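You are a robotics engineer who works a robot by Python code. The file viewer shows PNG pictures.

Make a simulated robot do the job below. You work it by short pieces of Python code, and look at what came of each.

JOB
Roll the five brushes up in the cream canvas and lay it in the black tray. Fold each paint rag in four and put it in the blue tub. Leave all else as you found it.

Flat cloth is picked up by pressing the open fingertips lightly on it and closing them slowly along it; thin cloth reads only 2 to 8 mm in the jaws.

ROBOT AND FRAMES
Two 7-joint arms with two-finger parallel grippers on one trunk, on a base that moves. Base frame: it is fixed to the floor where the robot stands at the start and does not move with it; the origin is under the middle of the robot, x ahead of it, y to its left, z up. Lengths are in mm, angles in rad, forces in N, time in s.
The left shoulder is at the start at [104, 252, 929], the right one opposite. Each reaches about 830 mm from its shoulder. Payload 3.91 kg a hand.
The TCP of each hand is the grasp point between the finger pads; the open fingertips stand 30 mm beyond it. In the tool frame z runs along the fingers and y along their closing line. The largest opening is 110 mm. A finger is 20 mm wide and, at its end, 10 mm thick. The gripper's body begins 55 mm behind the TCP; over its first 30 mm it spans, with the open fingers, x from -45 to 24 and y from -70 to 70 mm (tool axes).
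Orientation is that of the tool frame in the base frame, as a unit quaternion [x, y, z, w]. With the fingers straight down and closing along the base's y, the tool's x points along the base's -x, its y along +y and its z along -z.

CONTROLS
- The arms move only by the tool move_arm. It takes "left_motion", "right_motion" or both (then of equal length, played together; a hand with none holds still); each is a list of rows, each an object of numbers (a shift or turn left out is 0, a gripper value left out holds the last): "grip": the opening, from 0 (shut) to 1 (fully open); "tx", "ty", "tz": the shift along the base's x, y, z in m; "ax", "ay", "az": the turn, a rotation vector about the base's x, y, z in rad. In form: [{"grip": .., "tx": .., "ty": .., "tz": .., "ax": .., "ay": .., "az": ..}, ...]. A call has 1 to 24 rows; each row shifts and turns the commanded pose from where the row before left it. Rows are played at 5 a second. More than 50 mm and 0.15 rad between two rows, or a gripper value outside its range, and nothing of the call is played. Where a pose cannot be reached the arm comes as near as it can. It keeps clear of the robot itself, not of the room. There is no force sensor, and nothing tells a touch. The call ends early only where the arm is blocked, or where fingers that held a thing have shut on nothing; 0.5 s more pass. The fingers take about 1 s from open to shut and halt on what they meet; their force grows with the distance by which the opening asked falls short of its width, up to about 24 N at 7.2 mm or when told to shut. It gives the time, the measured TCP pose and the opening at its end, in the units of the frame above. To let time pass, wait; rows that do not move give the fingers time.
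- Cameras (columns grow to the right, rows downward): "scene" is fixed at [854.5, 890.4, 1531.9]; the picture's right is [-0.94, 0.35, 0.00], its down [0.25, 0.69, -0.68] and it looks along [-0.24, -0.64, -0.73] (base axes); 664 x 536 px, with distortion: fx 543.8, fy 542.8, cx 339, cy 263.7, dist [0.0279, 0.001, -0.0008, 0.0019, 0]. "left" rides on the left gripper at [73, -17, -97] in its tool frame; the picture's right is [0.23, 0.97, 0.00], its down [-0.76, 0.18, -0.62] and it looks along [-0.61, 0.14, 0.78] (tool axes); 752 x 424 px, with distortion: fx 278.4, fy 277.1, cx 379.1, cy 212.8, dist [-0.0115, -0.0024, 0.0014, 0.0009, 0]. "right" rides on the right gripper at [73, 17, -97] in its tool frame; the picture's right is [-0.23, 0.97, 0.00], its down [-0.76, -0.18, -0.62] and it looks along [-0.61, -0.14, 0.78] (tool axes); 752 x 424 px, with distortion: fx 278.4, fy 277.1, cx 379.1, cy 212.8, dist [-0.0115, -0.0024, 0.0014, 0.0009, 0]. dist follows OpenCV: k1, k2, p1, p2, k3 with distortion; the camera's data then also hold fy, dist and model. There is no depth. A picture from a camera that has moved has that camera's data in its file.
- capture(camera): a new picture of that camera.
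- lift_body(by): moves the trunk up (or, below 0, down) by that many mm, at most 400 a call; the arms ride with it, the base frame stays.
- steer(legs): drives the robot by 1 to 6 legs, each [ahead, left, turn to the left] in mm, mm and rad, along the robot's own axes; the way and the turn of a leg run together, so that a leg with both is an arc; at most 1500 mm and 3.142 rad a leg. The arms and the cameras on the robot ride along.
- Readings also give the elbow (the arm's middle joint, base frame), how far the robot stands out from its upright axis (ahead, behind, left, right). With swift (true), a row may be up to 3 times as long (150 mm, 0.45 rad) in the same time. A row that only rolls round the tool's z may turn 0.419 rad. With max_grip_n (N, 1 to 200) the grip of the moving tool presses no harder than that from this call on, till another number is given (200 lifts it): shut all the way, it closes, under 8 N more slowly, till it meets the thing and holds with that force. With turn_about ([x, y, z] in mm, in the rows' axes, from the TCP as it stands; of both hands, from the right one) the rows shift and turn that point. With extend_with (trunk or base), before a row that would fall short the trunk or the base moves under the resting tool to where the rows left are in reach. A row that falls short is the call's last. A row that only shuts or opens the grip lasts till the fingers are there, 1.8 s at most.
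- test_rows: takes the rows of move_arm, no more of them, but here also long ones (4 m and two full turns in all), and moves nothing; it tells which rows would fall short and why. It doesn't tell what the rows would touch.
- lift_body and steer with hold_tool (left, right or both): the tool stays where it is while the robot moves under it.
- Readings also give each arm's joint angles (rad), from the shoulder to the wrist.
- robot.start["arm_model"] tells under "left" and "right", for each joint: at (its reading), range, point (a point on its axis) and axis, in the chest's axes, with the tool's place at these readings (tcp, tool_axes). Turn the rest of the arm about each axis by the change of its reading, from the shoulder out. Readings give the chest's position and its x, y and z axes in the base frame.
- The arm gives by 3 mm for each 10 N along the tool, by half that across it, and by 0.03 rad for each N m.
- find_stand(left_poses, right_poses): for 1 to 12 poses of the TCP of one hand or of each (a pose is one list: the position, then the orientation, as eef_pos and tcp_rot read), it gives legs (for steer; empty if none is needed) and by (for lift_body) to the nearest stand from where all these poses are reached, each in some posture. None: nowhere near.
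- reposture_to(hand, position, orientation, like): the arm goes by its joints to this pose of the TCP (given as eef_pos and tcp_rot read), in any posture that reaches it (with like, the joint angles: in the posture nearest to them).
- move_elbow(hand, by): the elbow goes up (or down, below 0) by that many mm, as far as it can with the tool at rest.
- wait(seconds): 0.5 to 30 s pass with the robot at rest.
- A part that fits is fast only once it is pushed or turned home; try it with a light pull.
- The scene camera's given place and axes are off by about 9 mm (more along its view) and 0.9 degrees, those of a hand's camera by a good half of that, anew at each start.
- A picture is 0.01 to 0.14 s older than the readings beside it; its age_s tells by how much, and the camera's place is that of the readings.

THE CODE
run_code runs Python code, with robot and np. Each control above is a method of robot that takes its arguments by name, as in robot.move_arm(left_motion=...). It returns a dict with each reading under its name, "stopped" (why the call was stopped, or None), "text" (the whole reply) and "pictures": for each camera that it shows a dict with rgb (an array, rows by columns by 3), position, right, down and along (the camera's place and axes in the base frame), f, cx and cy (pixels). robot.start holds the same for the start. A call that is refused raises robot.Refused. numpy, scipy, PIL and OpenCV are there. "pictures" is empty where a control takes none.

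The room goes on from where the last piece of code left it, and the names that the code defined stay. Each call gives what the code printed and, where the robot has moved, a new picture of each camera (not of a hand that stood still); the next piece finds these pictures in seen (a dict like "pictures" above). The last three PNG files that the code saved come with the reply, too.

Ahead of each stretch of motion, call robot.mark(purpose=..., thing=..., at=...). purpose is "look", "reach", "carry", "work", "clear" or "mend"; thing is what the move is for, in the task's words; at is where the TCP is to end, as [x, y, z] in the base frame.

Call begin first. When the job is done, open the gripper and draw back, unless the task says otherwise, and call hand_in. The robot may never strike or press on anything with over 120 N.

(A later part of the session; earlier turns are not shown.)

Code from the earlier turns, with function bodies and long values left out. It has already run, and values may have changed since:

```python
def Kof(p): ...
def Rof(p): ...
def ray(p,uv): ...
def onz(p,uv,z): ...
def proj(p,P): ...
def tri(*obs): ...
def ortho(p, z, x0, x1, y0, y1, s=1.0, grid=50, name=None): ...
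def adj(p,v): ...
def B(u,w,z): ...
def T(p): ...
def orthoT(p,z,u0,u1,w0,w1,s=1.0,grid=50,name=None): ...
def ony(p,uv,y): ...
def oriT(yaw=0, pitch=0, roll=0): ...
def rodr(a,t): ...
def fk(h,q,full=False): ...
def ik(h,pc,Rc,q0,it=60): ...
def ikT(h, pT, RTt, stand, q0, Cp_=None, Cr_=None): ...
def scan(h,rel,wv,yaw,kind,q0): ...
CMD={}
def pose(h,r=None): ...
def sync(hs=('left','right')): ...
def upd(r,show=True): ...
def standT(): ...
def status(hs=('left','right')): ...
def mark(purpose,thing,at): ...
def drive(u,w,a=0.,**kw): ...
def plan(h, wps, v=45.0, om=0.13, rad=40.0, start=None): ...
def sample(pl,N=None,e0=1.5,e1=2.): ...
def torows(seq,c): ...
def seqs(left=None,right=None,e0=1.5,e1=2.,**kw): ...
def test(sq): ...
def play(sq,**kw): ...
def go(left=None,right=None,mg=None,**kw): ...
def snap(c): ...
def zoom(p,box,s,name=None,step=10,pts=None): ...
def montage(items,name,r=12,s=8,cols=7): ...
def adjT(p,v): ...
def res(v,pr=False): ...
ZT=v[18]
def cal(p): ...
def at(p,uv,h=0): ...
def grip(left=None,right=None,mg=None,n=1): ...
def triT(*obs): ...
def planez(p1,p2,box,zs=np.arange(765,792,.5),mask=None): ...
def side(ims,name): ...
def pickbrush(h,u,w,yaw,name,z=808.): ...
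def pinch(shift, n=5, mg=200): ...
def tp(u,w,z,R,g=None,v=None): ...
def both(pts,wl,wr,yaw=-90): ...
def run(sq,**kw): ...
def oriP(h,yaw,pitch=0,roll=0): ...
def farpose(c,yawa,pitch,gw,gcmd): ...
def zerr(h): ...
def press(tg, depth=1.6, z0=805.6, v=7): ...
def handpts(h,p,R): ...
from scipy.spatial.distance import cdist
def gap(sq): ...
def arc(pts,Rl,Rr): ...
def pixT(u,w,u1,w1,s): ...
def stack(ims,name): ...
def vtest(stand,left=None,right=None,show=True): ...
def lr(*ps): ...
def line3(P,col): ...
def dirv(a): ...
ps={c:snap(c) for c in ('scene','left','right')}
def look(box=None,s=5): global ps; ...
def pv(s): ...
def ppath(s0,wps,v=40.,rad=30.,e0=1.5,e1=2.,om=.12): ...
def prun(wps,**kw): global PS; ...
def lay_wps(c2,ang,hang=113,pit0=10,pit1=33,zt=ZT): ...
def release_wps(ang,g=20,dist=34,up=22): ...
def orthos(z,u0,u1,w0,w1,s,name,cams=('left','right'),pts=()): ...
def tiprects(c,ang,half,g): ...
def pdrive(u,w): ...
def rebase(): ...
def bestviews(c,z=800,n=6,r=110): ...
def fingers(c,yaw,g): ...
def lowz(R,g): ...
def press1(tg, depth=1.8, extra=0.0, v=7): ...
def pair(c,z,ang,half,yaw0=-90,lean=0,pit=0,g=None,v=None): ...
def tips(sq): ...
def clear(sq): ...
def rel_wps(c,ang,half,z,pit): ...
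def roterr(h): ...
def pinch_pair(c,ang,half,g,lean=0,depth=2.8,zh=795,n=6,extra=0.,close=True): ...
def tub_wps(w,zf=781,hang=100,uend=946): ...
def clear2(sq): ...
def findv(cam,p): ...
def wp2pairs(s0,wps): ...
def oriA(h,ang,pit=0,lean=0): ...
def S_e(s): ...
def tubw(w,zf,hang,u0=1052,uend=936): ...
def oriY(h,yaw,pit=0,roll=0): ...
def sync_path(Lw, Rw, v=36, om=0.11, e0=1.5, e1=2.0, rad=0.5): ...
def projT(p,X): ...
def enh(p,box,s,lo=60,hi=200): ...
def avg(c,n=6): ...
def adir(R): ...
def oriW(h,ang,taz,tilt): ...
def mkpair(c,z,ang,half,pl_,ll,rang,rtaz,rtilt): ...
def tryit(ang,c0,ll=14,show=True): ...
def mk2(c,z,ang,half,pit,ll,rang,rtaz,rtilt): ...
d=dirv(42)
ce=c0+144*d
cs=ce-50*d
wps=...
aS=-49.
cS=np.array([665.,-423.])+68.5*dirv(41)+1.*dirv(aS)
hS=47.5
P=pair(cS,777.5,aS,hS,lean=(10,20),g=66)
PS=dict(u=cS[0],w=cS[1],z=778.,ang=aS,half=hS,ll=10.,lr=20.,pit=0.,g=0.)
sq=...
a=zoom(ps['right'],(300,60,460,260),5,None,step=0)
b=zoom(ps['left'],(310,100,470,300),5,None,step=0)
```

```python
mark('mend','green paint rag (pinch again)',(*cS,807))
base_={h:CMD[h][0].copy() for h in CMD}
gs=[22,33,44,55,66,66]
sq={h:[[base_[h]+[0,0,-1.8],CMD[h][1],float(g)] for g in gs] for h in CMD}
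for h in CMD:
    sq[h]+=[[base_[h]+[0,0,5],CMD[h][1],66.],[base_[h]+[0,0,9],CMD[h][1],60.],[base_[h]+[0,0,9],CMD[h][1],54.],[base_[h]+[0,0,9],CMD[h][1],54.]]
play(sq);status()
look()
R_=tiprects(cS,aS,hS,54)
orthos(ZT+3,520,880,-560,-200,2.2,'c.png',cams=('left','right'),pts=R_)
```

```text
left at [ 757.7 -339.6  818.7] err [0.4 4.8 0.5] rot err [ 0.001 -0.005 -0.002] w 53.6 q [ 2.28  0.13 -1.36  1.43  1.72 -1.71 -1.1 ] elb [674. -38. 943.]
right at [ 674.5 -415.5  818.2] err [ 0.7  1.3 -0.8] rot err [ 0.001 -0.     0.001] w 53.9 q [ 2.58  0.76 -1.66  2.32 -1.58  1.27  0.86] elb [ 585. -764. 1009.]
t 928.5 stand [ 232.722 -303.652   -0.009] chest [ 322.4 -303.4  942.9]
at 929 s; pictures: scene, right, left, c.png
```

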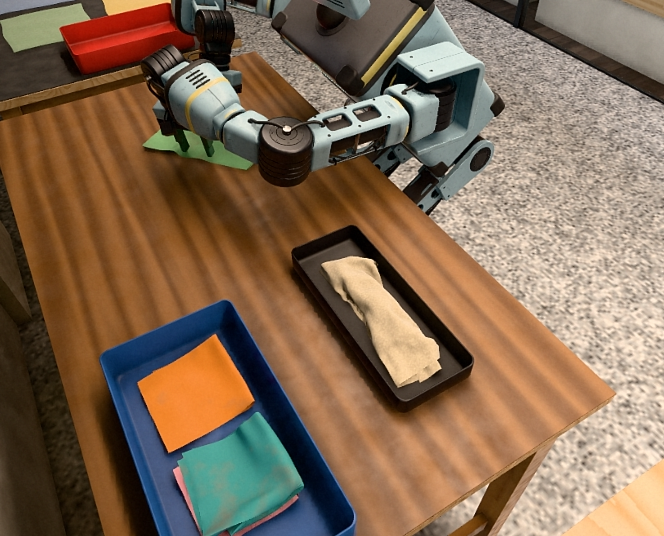

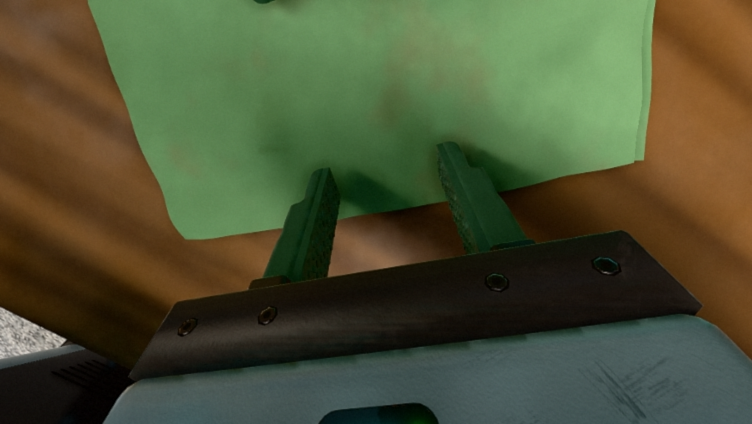

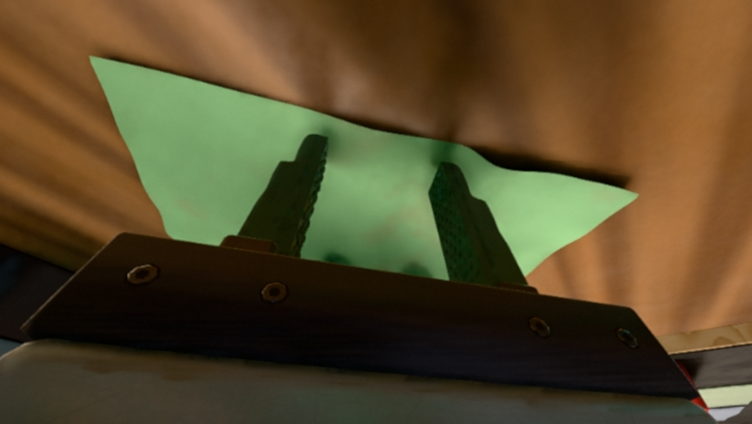

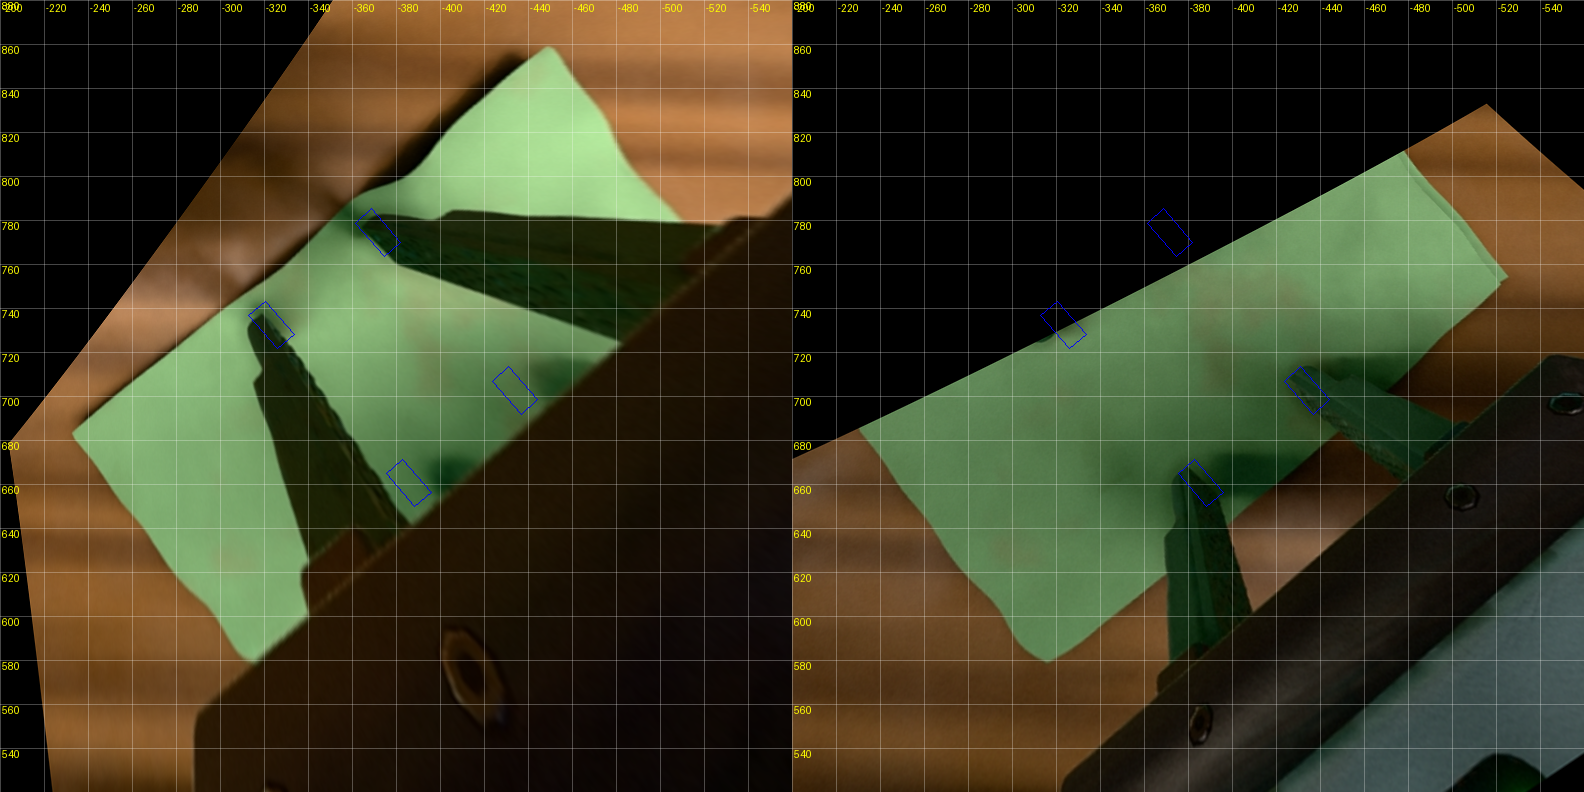

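```python
aS=-51.;cS=cS+1.3*dirv(aS)+1.*dirv(41);hS=48.
mark('mend','green paint rag (pinch again)',(*cS,807))
pinch_pair(cS,aS,hS,54,lean=(10,20),depth=2.8,n=6,zh=785,extra=1.5)
PS=dict(u=cS[0],w=cS[1],z=778.,ang=aS,half=hS,ll=10.,lr=20.,pit=0.,g=0.)
look()
a=zoom(ps['right'],(160,0,640,300),1.7,None,step=0);b=zoom(ps['left'],(130,20,610,320),1.7,None,step=0)
side([a,b],'a.png')
```

```text
give {'left': 2.2, 'right': 4.1} z {'left': 809.3, 'right': 810.3} tilt {'left': -0.0035, 'right': -0.0017}
left at [ 761.1 -341.3  809.2] err [0.6 4.6 2.7] rot err [-0.002 -0.007  0.004] w 4.3 q [ 2.26  0.13 -1.37  1.41  1.7  -1.7  -1.14] elb [673. -41. 937.]
right at [ 674.4 -413.9  810.4] err [0.7 1.9 3.7] rot err [ 0.001 -0.003 -0.   ] w 2.9 q [ 2.56  0.75 -1.68  2.33 -1.62  1.27  0.92] elb [ 589. -762. 1005.]
t 937.6 stand [ 232.722 -303.652   -0.009] chest [ 321.9 -303.2  943. ]
at 938 s; pictures: scene, right, left, a.png
```

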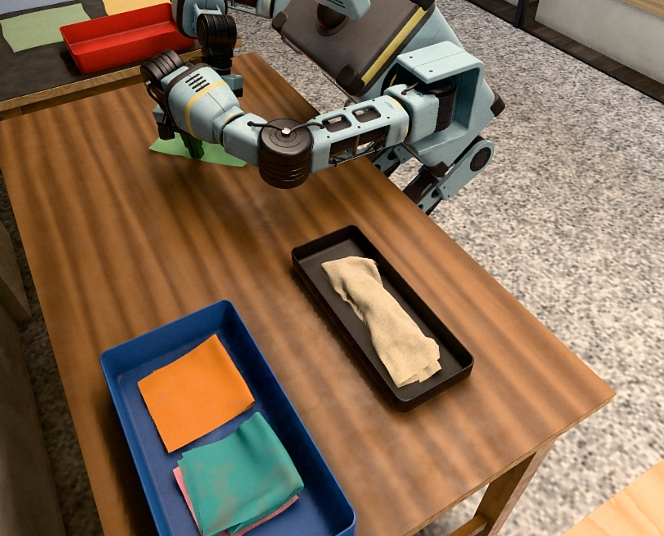

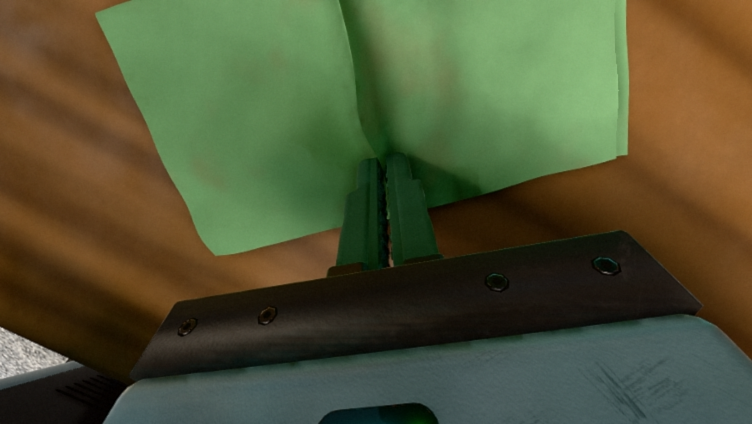

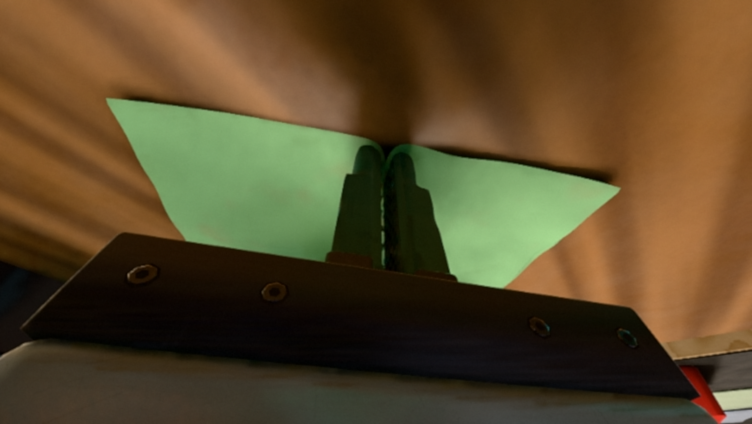

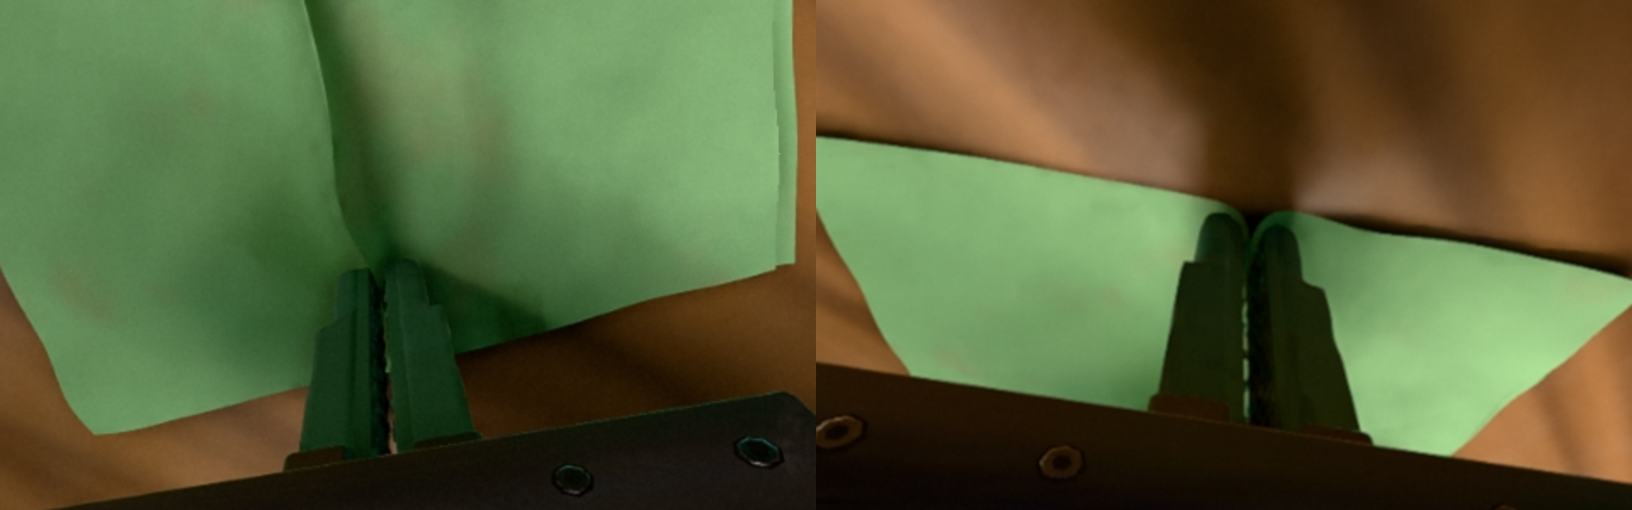

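```python
mark('work','green paint rag (second fold)',(*cS,858))
prun([dict(z=828.,v=10)]);status()
look()
a=zoom(ps['right'],(160,0,640,300),1.7,None,step=0);b=zoom(ps['left'],(130,20,610,320),1.7,None,step=0)
side([a,b],'a.png');zoom(ps['scene'],(140,110,260,190),7,'b.png',step=0)
```

```text
rows 7 gap 35
left at [ 760.7 -341.6  857.7] err [0.2 4.3 0.2] rot err [-0.    -0.004  0.004] w 4.2 q [ 2.35  0.11 -1.34  1.36  1.77 -1.77 -1.14] elb [672. -47. 965.]
right at [ 674.9 -414.8  855.7] err [ 1.2  1.  -0.5] rot err [-0.002  0.    -0.001] w 2.8 q [ 2.65  0.74 -1.61  2.28 -1.47  1.33  0.87] elb [ 582. -760. 1027.]
t 939.4 stand [ 232.722 -303.652   -0.009] chest [ 323.2 -303.8  941.4]
at 939 s; pictures: scene, right, left, a.png, b.png
```

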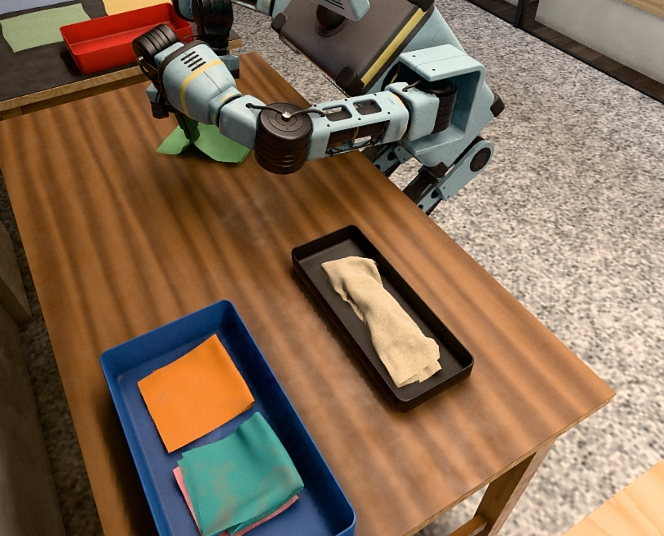

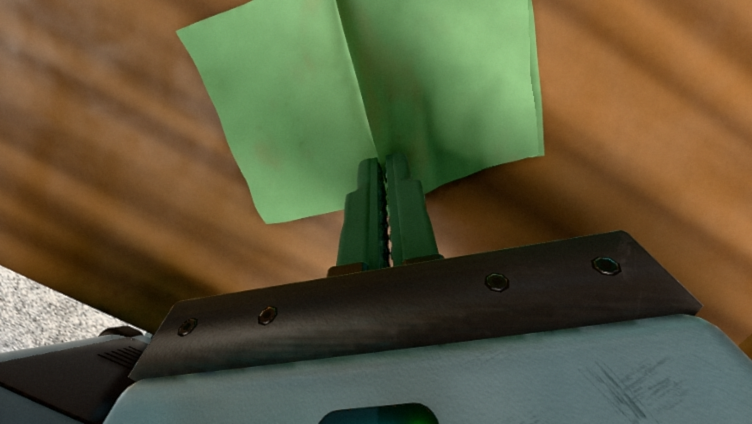

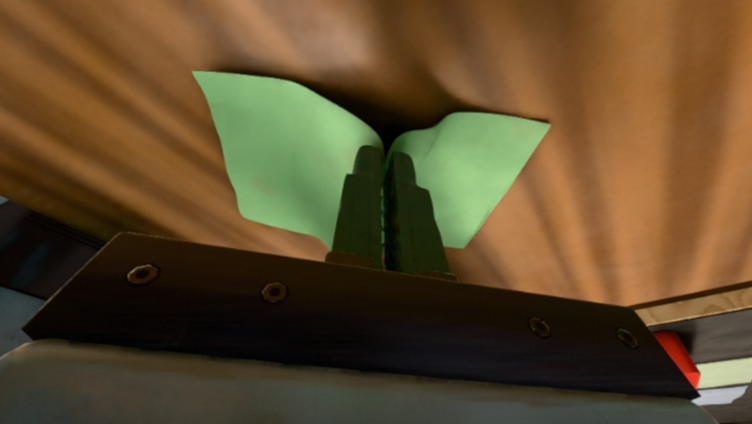

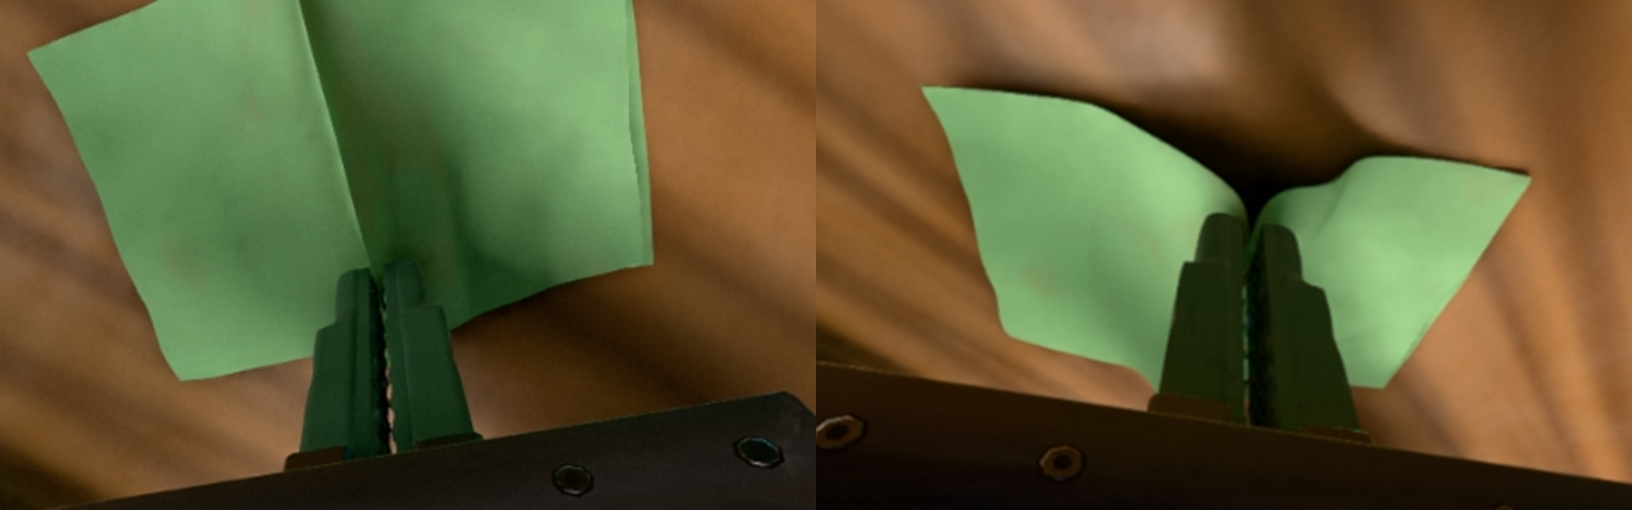

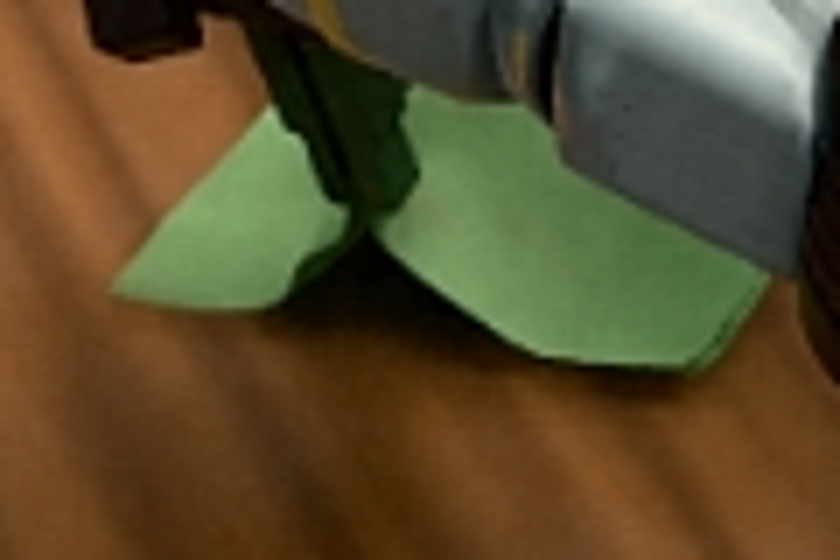

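```python
su,sw,_=standT()
wps=[dict(z=910.,v=20),dict(c=(su+560,sw+10),z=972.,ang=0.,pit=-22.,v=28)]
sq,cur=ppath(PS,wps,om=.1);print(len(sq['left']),test(sq),gap(sq),clear(sq))
mark('work','green paint rag (second fold)',(su+560,sw+10,1000))
prun(wps,om=.1);status()
look()
a=zoom(ps['right'],(260,0,460,260),3.2,None,step=0);b=zoom(ps['left'],(260,10,460,270),3.2,None,step=0)
side([a,b],'a.png');zoom(ps['scene'],(135,55,215,175),7,'b.png',step=10)
```

```text
15 every row is in reach 35 {'table': 122, 'tray': 316, 'tub': 375}
rows 15 gap 35
left at [ 782.2 -236.6 1000.2] err [0.3 3.8 0.7] rot err [-0.     0.     0.001] w 4.1 q [ 2.64  0.45 -1.31  1.68  1.66 -1.67 -0.32] elb [ 627.   66. 1053.]
right at [ 784.2 -349.9  997.6] err [ 2.   2.1 -0.6] rot err [-0.    -0.001  0.003] w 2.8 q [ 2.61  0.47 -1.3   1.7  -1.45  1.5  -0.35] elb [ 624. -683. 1042.]
t 942.8 stand [ 232.722 -303.652   -0.009] chest [ 322.7 -303.5  942.4]
at 943 s; pictures: scene, right, left, a.png, b.png
```

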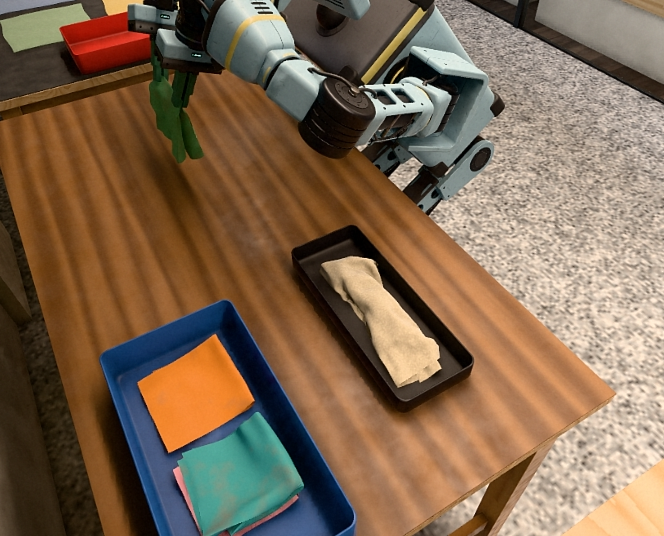

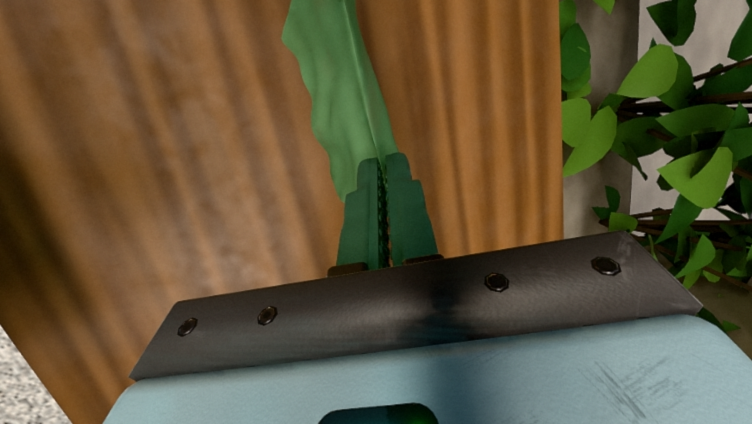

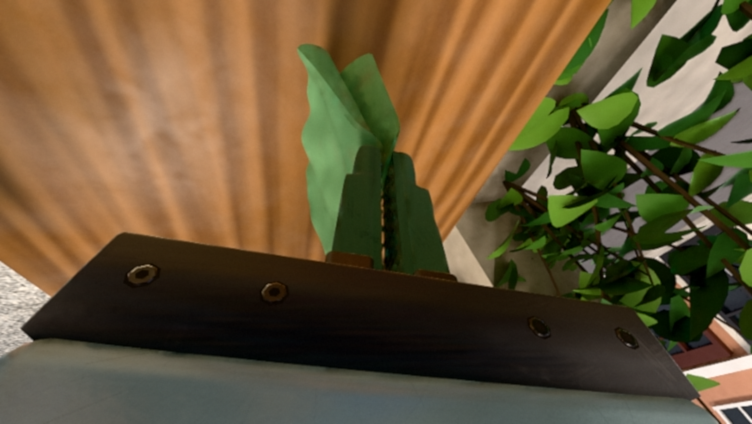

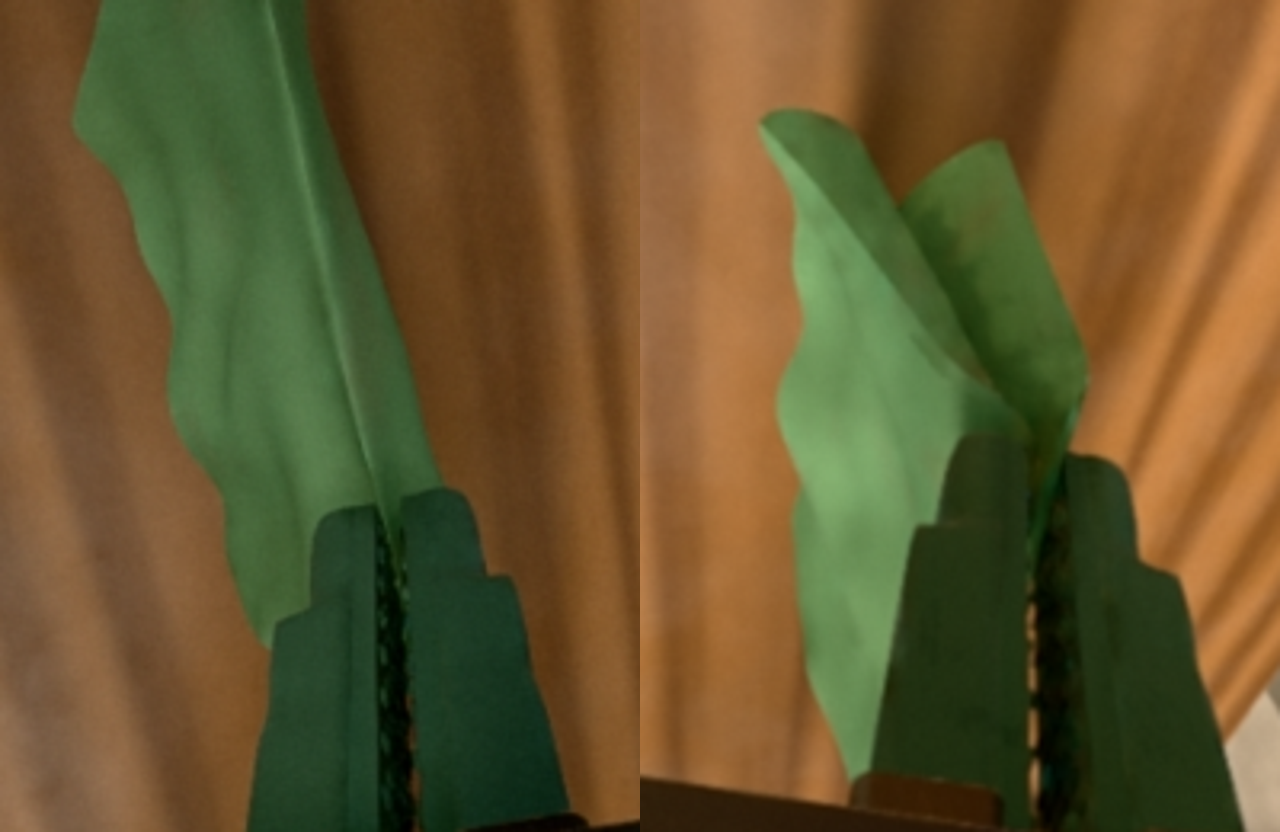

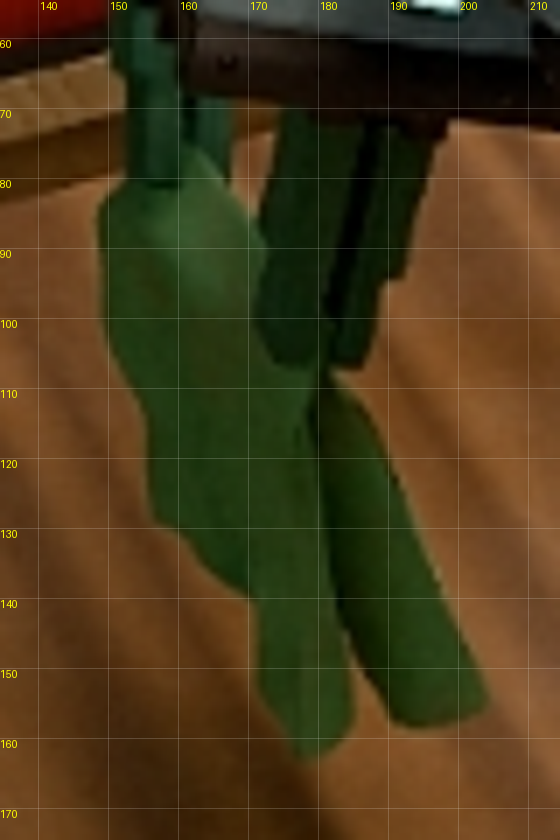

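```python
print('near',triT((ps['scene'],(203.5,155)),(ps['left'],(297.5,49))),'far',triT((ps['scene'],(181,161)),(ps['left'],(372,54))))
print('near right',triT((ps['scene'],(203.5,155)),(ps['right'],(283,39))))
for uv in ((215,334),(255,402),(169,453),(137,382)): print(uv,at(ps['scene'],uv,12))
mark('carry','green paint rag',(804,235,1000))
pdrive(244,225);rebase();status();print(PS)
look((80,250,380,536),3)
```

```text
near (array([ 770.3, -236.8,  849.9]), [0.2, 0.2]) far (array([ 821.2, -229.7,  859.9]), [2.0, 2.0])
near right (array([ 771.1, -233.3,  852.4]), [0.1, 0.1])
(215, 334) [915.6 155.  789.4]
(255, 402) [911.4 302.2 789.4]
(169, 453) [1047.3  311.1  789.4]
(137, 382) [1052.4  176.5  789.4]
None [ 14.615 525.471]
left at [ 795.9  293.2 1000.6] err [-0.2  0.9  1.1] rot err [-0.001  0.001 -0.002] w 4.1 q [ 2.64  0.45 -1.31  1.68  1.66 -1.67 -0.32] elb [ 640.  596. 1053.]
right at [797.3 180.  998.1] err [ 0.2 -0.8 -0.1] rot err [ 0.001 -0.     0.002] w 2.8 q [ 2.61  0.47 -1.3   1.7  -1.45  1.5  -0.35] elb [ 639. -154. 1043.]
t 948.5 stand [247.337 221.819  -0.007] chest [336.8 224.8 942.1]
{'u': np.float64(807.2517527322991), 'w': np.float64(239.1132587067761), 'z': 972.0, 'ang': np.float64(0.3236643767532756), 'half': 48.0, 'll': 10.0, 'lr': 20.0, 'pit': -22.0, 'g': 0.0}
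at 949 s; pictures: scene, right, left, a.png
```

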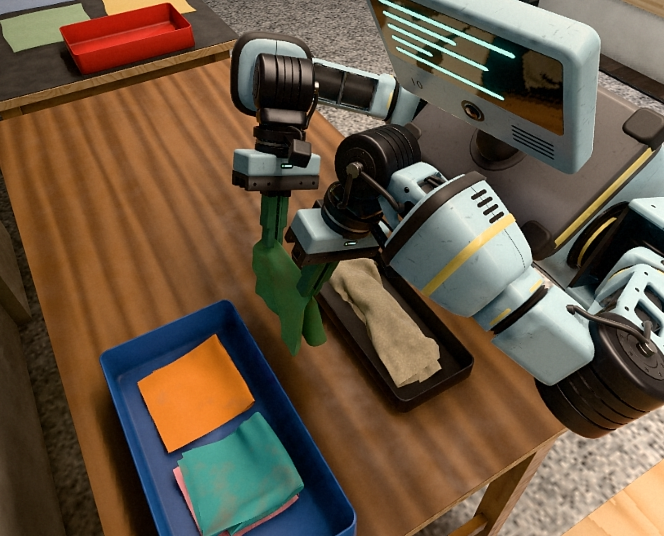

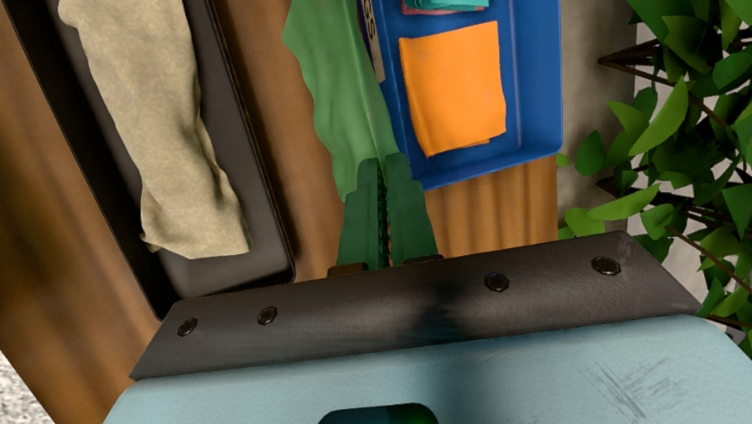

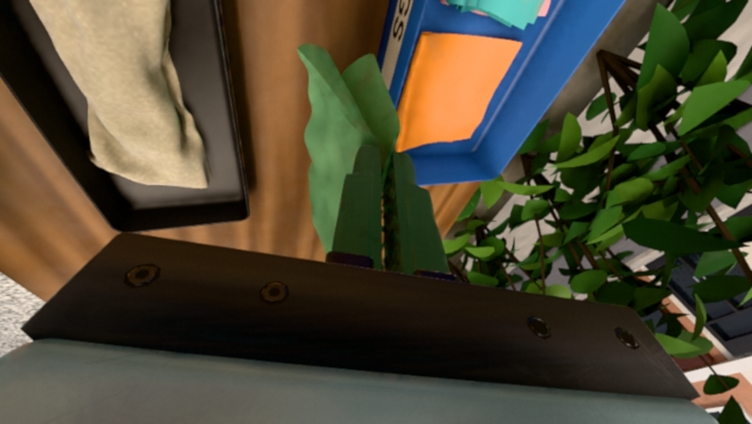

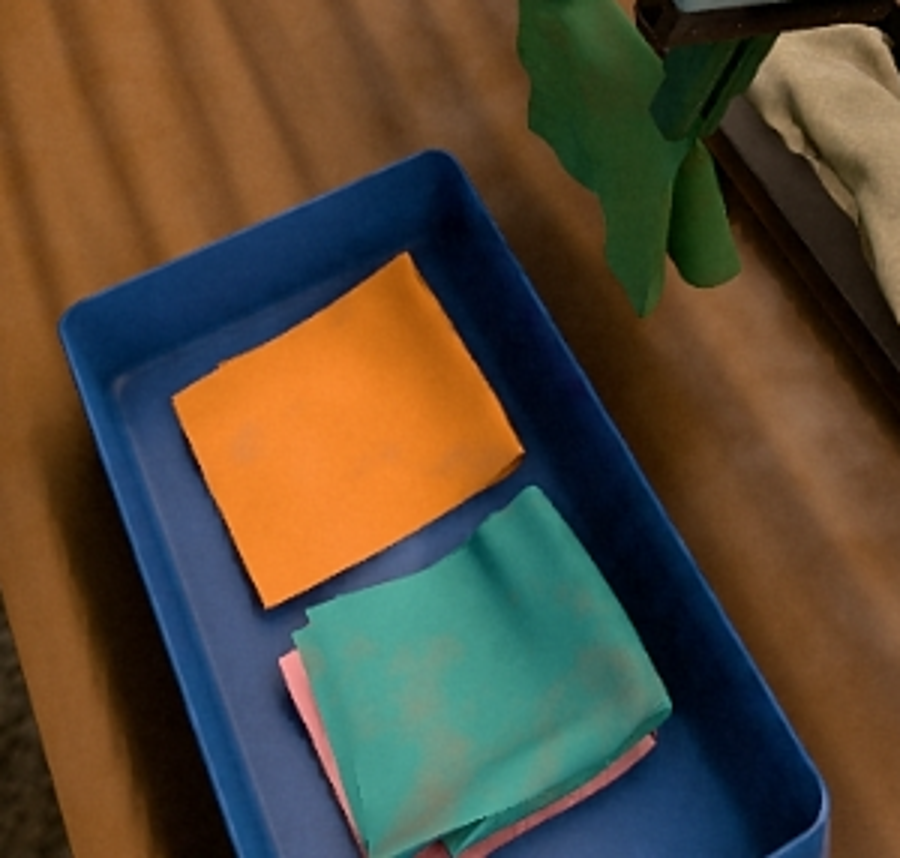

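```python
zf=790.;hang=120.;wc=244.
w_in=[dict(c=(900,wc-2),z=984.,pit=-30.,ang=0.,v=28),dict(c=(1020,wc),z=976.,pit=-38.,v=28)]
w_lay=[dict(c=(1024,wc),z=zf+hang+38,pit=-40.,v=18),dict(c=(1050,wc),z=zf+hang+16,pit=-42.,v=16),dict(c=(1047,wc),z=zf+hang-3,pit=-42.,v=10),dict(c=(1012,wc),z=zf+hang-9,pit=-40.,v=14),dict(c=(976,wc),z=zf+.70*hang,pit=-32.,v=16),dict(c=(948,wc),z=zf+.41*hang,pit=-22.,v=16),dict(c=(934,wc),z=zf+24,pit=-13.,v=12)]
sq,cur=ppath(PS,w_in+w_lay,rad=15);print(len(sq['left']),test(sq),gap(sq),clear2(sq))
mark('carry','green paint rag',(1020,wc,1000))
prun(w_in);status()
look((20,230,320,536),3)
```

```text
24 every row is in reach 35 {'left': 22, 'right': 22}
rows 10 gap 35
left at [1001.5  298.4 1000.4] err [-0.5  1.2  0.9] rot err [-0.002  0.004  0.   ] w 4.1 q [ 2.56  0.2  -1.37  0.95  1.35 -1.36 -0.86] elb [ 668.  514. 1033.]
right at [1003.5  186.   997.9] err [ 0.8  0.2 -0.3] rot err [-0.001 -0.002 -0.002] w 2.8 q [ 2.53  0.18 -1.35  0.92 -1.69  1.23 -0.91] elb [ 670.  -59. 1025.]
t 951.5 stand [247.276 222.034  -0.007] chest [336.6 225.2 942.2]
at 952 s; pictures: scene, right, left, a.png
```

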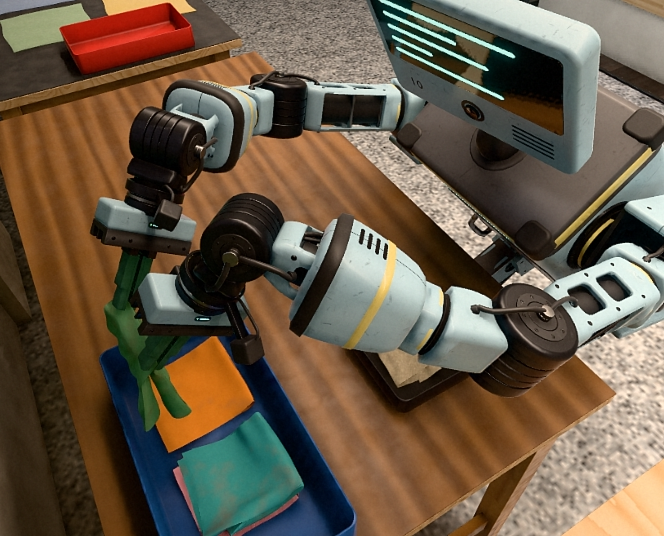

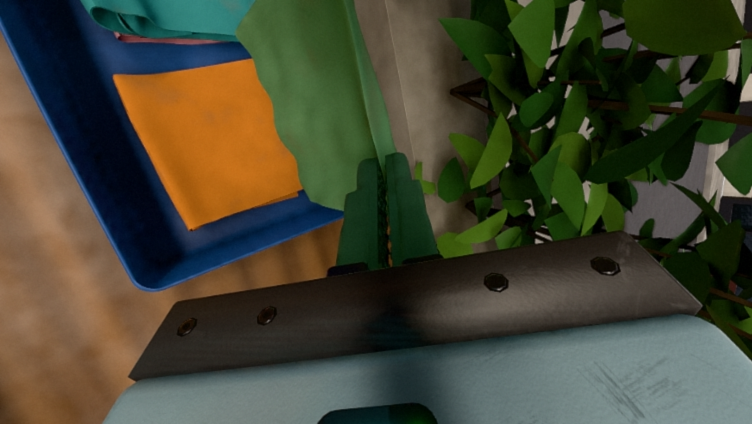

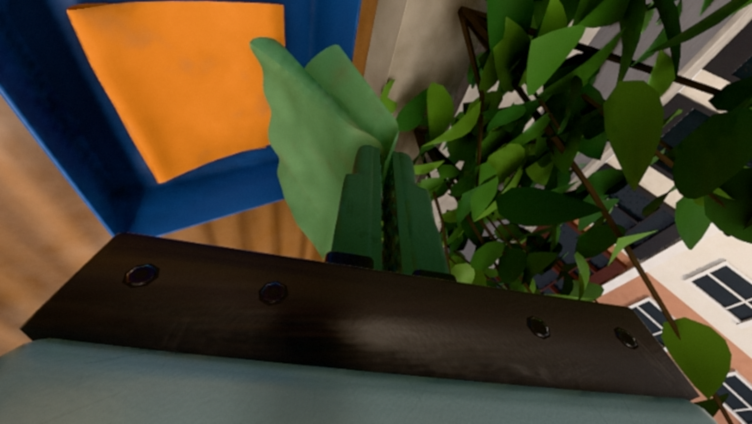

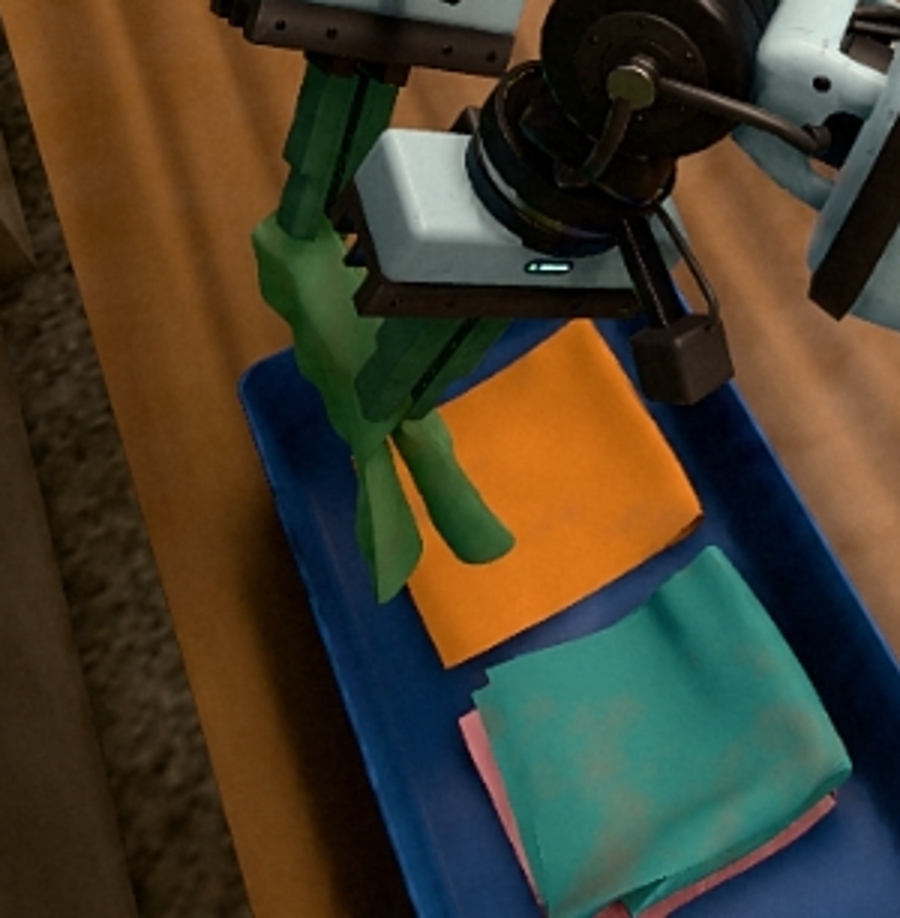

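```python
print('near',triT((ps['scene'],(191,411)),(ps['left'],(250,43))),triT((ps['scene'],(191,411)),(ps['right'],(235,33))),'far',triT((ps['scene'],(147,430)),(ps['left'],(338,44))))
mark('carry','green paint rag',(1047,wc,935))
prun([dict(c=(1024,wc),z=zf+hang+38,pit=-40.,v=18),dict(c=(1046,wc),z=zf+hang+14,pit=-42.,v=16),dict(c=(1044,wc),z=zf+hang-3,pit=-42.,v=10),dict(c=(1010,wc),z=zf+hang-10,pit=-40.,v=12)],rad=10);status()
look((20,260,320,536),3)
```

```text
near (array([999.3, 301.3, 848.9]), [1.0, 1.0]) (array([998.2, 306.9, 856.2]), [0.6, 0.6]) far (array([1057.2,  305.7,  862.7]), [0.6, 0.6])
rows 10 gap 35
left at [991.  298.1 923.2] err [-0.2  0.8  0.4] rot err [-0.002 -0.001 -0.006] w 4.1 q [ 2.46  0.33 -1.46  1.24  1.26 -1.23 -0.68] elb [671. 555. 996.]
right at [992.7 185.4 921.1] err [ 0.8 -0.4 -0.5] rot err [ 0.002 -0.002  0.003] w 2.8 q [ 2.42  0.3  -1.44  1.2  -1.8   1.09 -0.74] elb [672. -99. 987.]
t 954.7 stand [247.276 222.034  -0.007] chest [336.7 225.2 942.3]
at 955 s; pictures: scene, right, left, a.png
```

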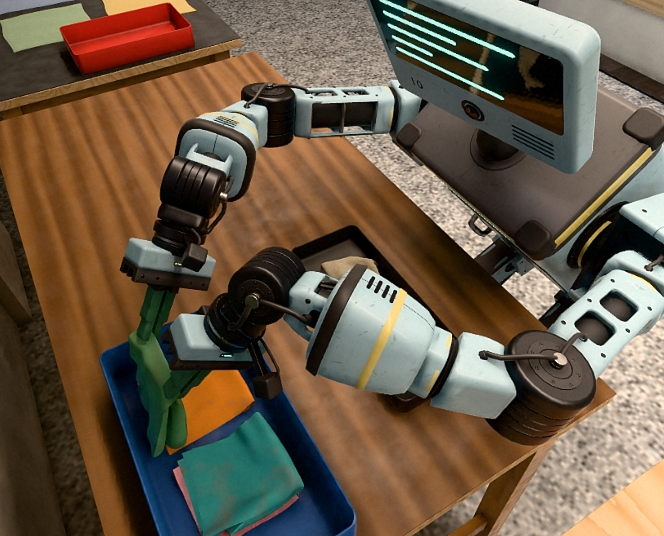

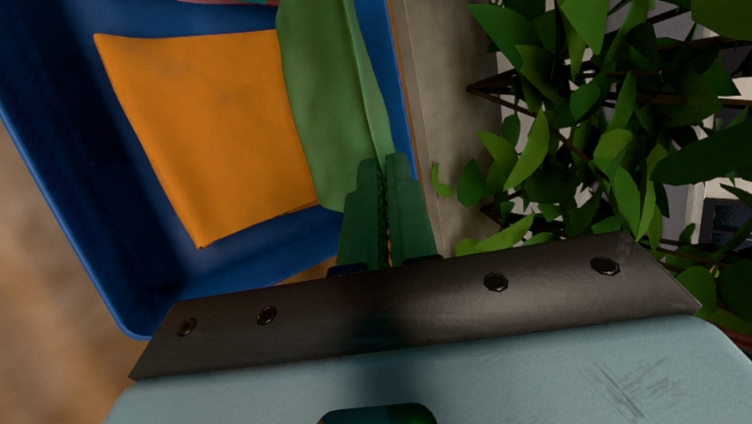

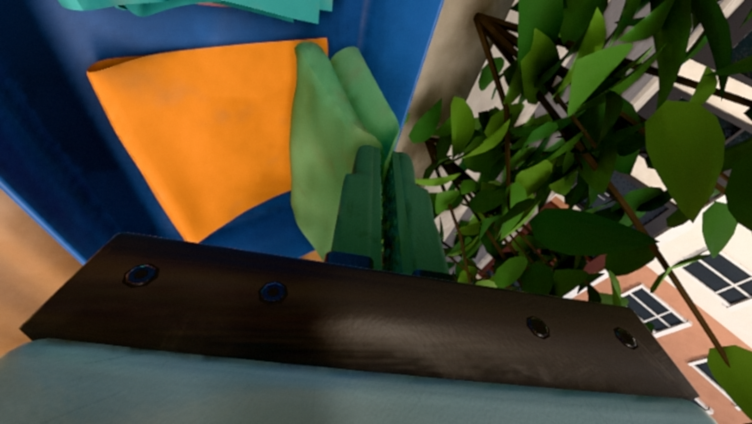

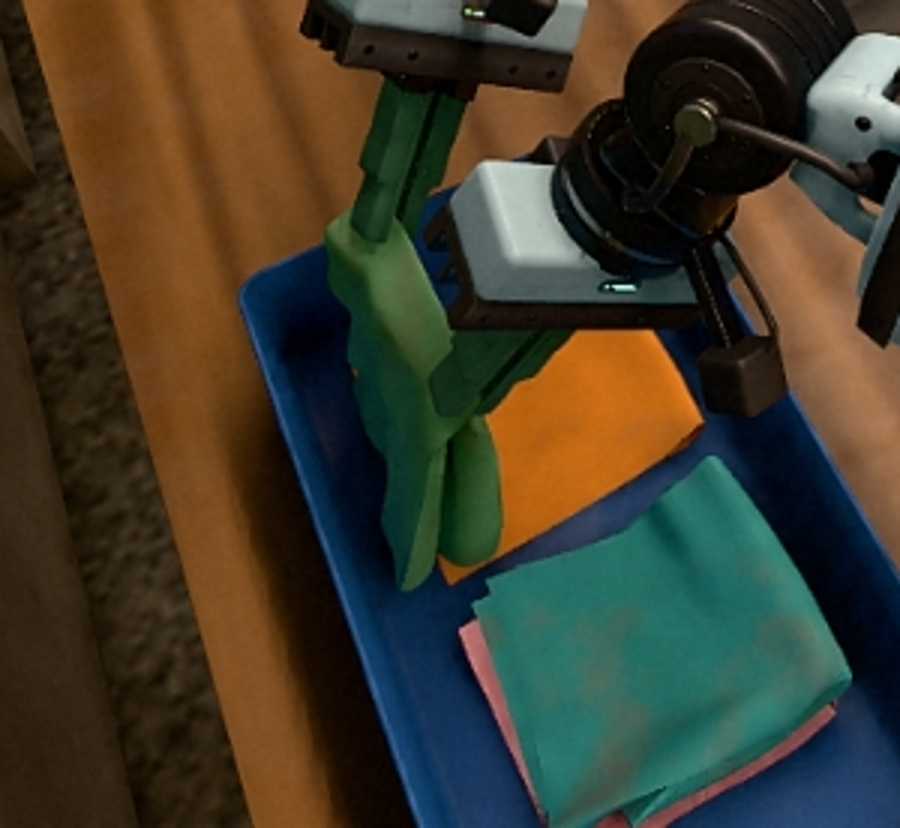

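```python
w2=[dict(c=(966,wc),z=872.,pit=-31.,v=15),dict(c=(939,wc),z=839.,pit=-20.,v=15),dict(c=(927,wc),z=814.,pit=-11.,v=11)]
sq,cur=ppath(PS,w2,rad=15);print(len(sq['left']),test(sq),gap(sq),clear2(sq))
assert min(clear2(sq).values())>12
mark('carry','green paint rag',(927,wc,843))
prun(w2,rad=15);status()
look((40,280,340,536),3)
```

```text
10 every row is in reach 35 {'left': 17, 'right': 16}
rows 10 gap 35
left at [920.8 298.2 843.6] err [-0.9  1.   0.5] rot err [-0.005  0.002 -0.005] w 4.1 q [ 2.37  0.31 -1.44  1.2   1.58 -1.51 -0.69] elb [677. 549. 968.]
right at [921.9 184.9 842.1] err [ 0.2 -0.9  0.4] rot err [ 0.003 -0.002 -0.   ] w 2.7 q [ 2.33  0.3  -1.41  1.2  -1.5   1.38 -0.71] elb [677. -98. 957.]
t 958.3 stand [247.276 222.034  -0.007] chest [336.8 225.2 941.9]
at 958 s; pictures: scene, right, left, a.png
```

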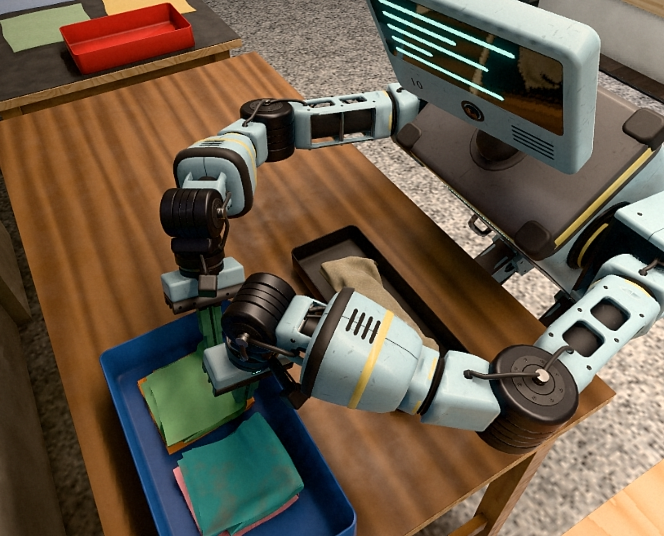

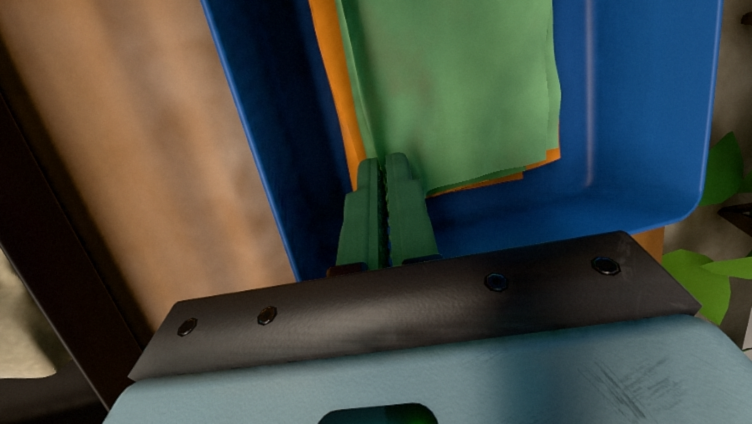

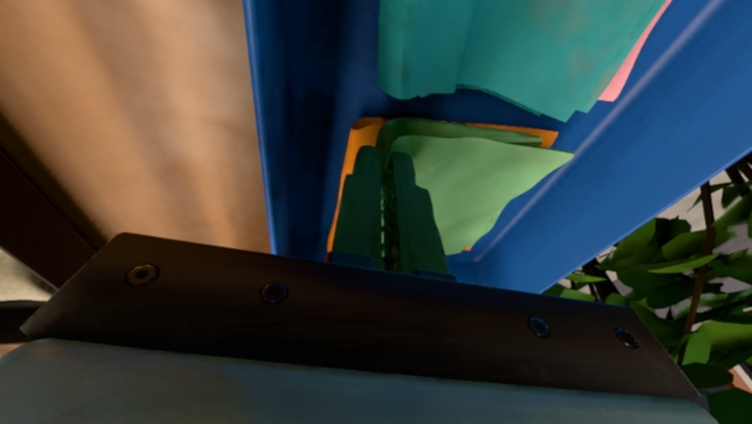

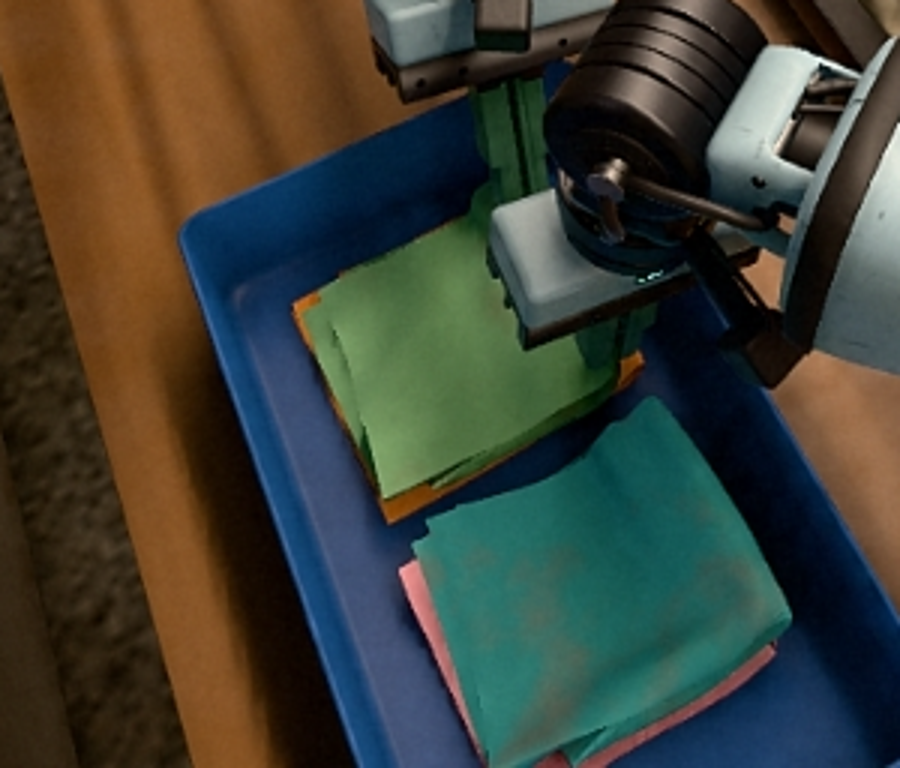

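```python
w3=[dict(z=811.,pit=-9.,g=22,v=1.5),dict(c=(920,wc),z=825.,half=54.,pit=-4.,v=10),dict(z=858.,half=58.,v=20),dict(c=(872,wc),z=925.,half=84.,g=40,pit=-6.,v=30)]
sq,cur=ppath(PS,w3,rad=12);print(len(sq['left']),test(sq),gap(sq),clear2(sq))
assert min(clear2(sq).values())>8
mark('clear','green paint rag',(872,wc,955))
prun(w3,rad=12);status()
look((60,280,380,536),3)
```

```text
10 every row is in reach 35 {'left': 15, 'right': 15}
rows 10 gap 35
left at [868.7 335.2 954.8] err [-0.5  2.   0.4] rot err [-0.004 -0.001 -0.004] w 38.6 q [ 2.52  0.39 -1.33  1.27  1.74 -1.76 -0.64] elb [ 659.  577. 1020.]
right at [869.6 148.3 953.5] err [ 0.5 -1.4  0.5] rot err [-0.003 -0.001  0.002] w 38.5 q [ 2.49  0.39 -1.31  1.28 -1.34  1.62 -0.63] elb [ 660. -126. 1011.]
t 960.8 stand [247.276 222.034  -0.007] chest [336.3 225.3 943.9]
at 961 s; pictures: scene, right, left, a.png
```

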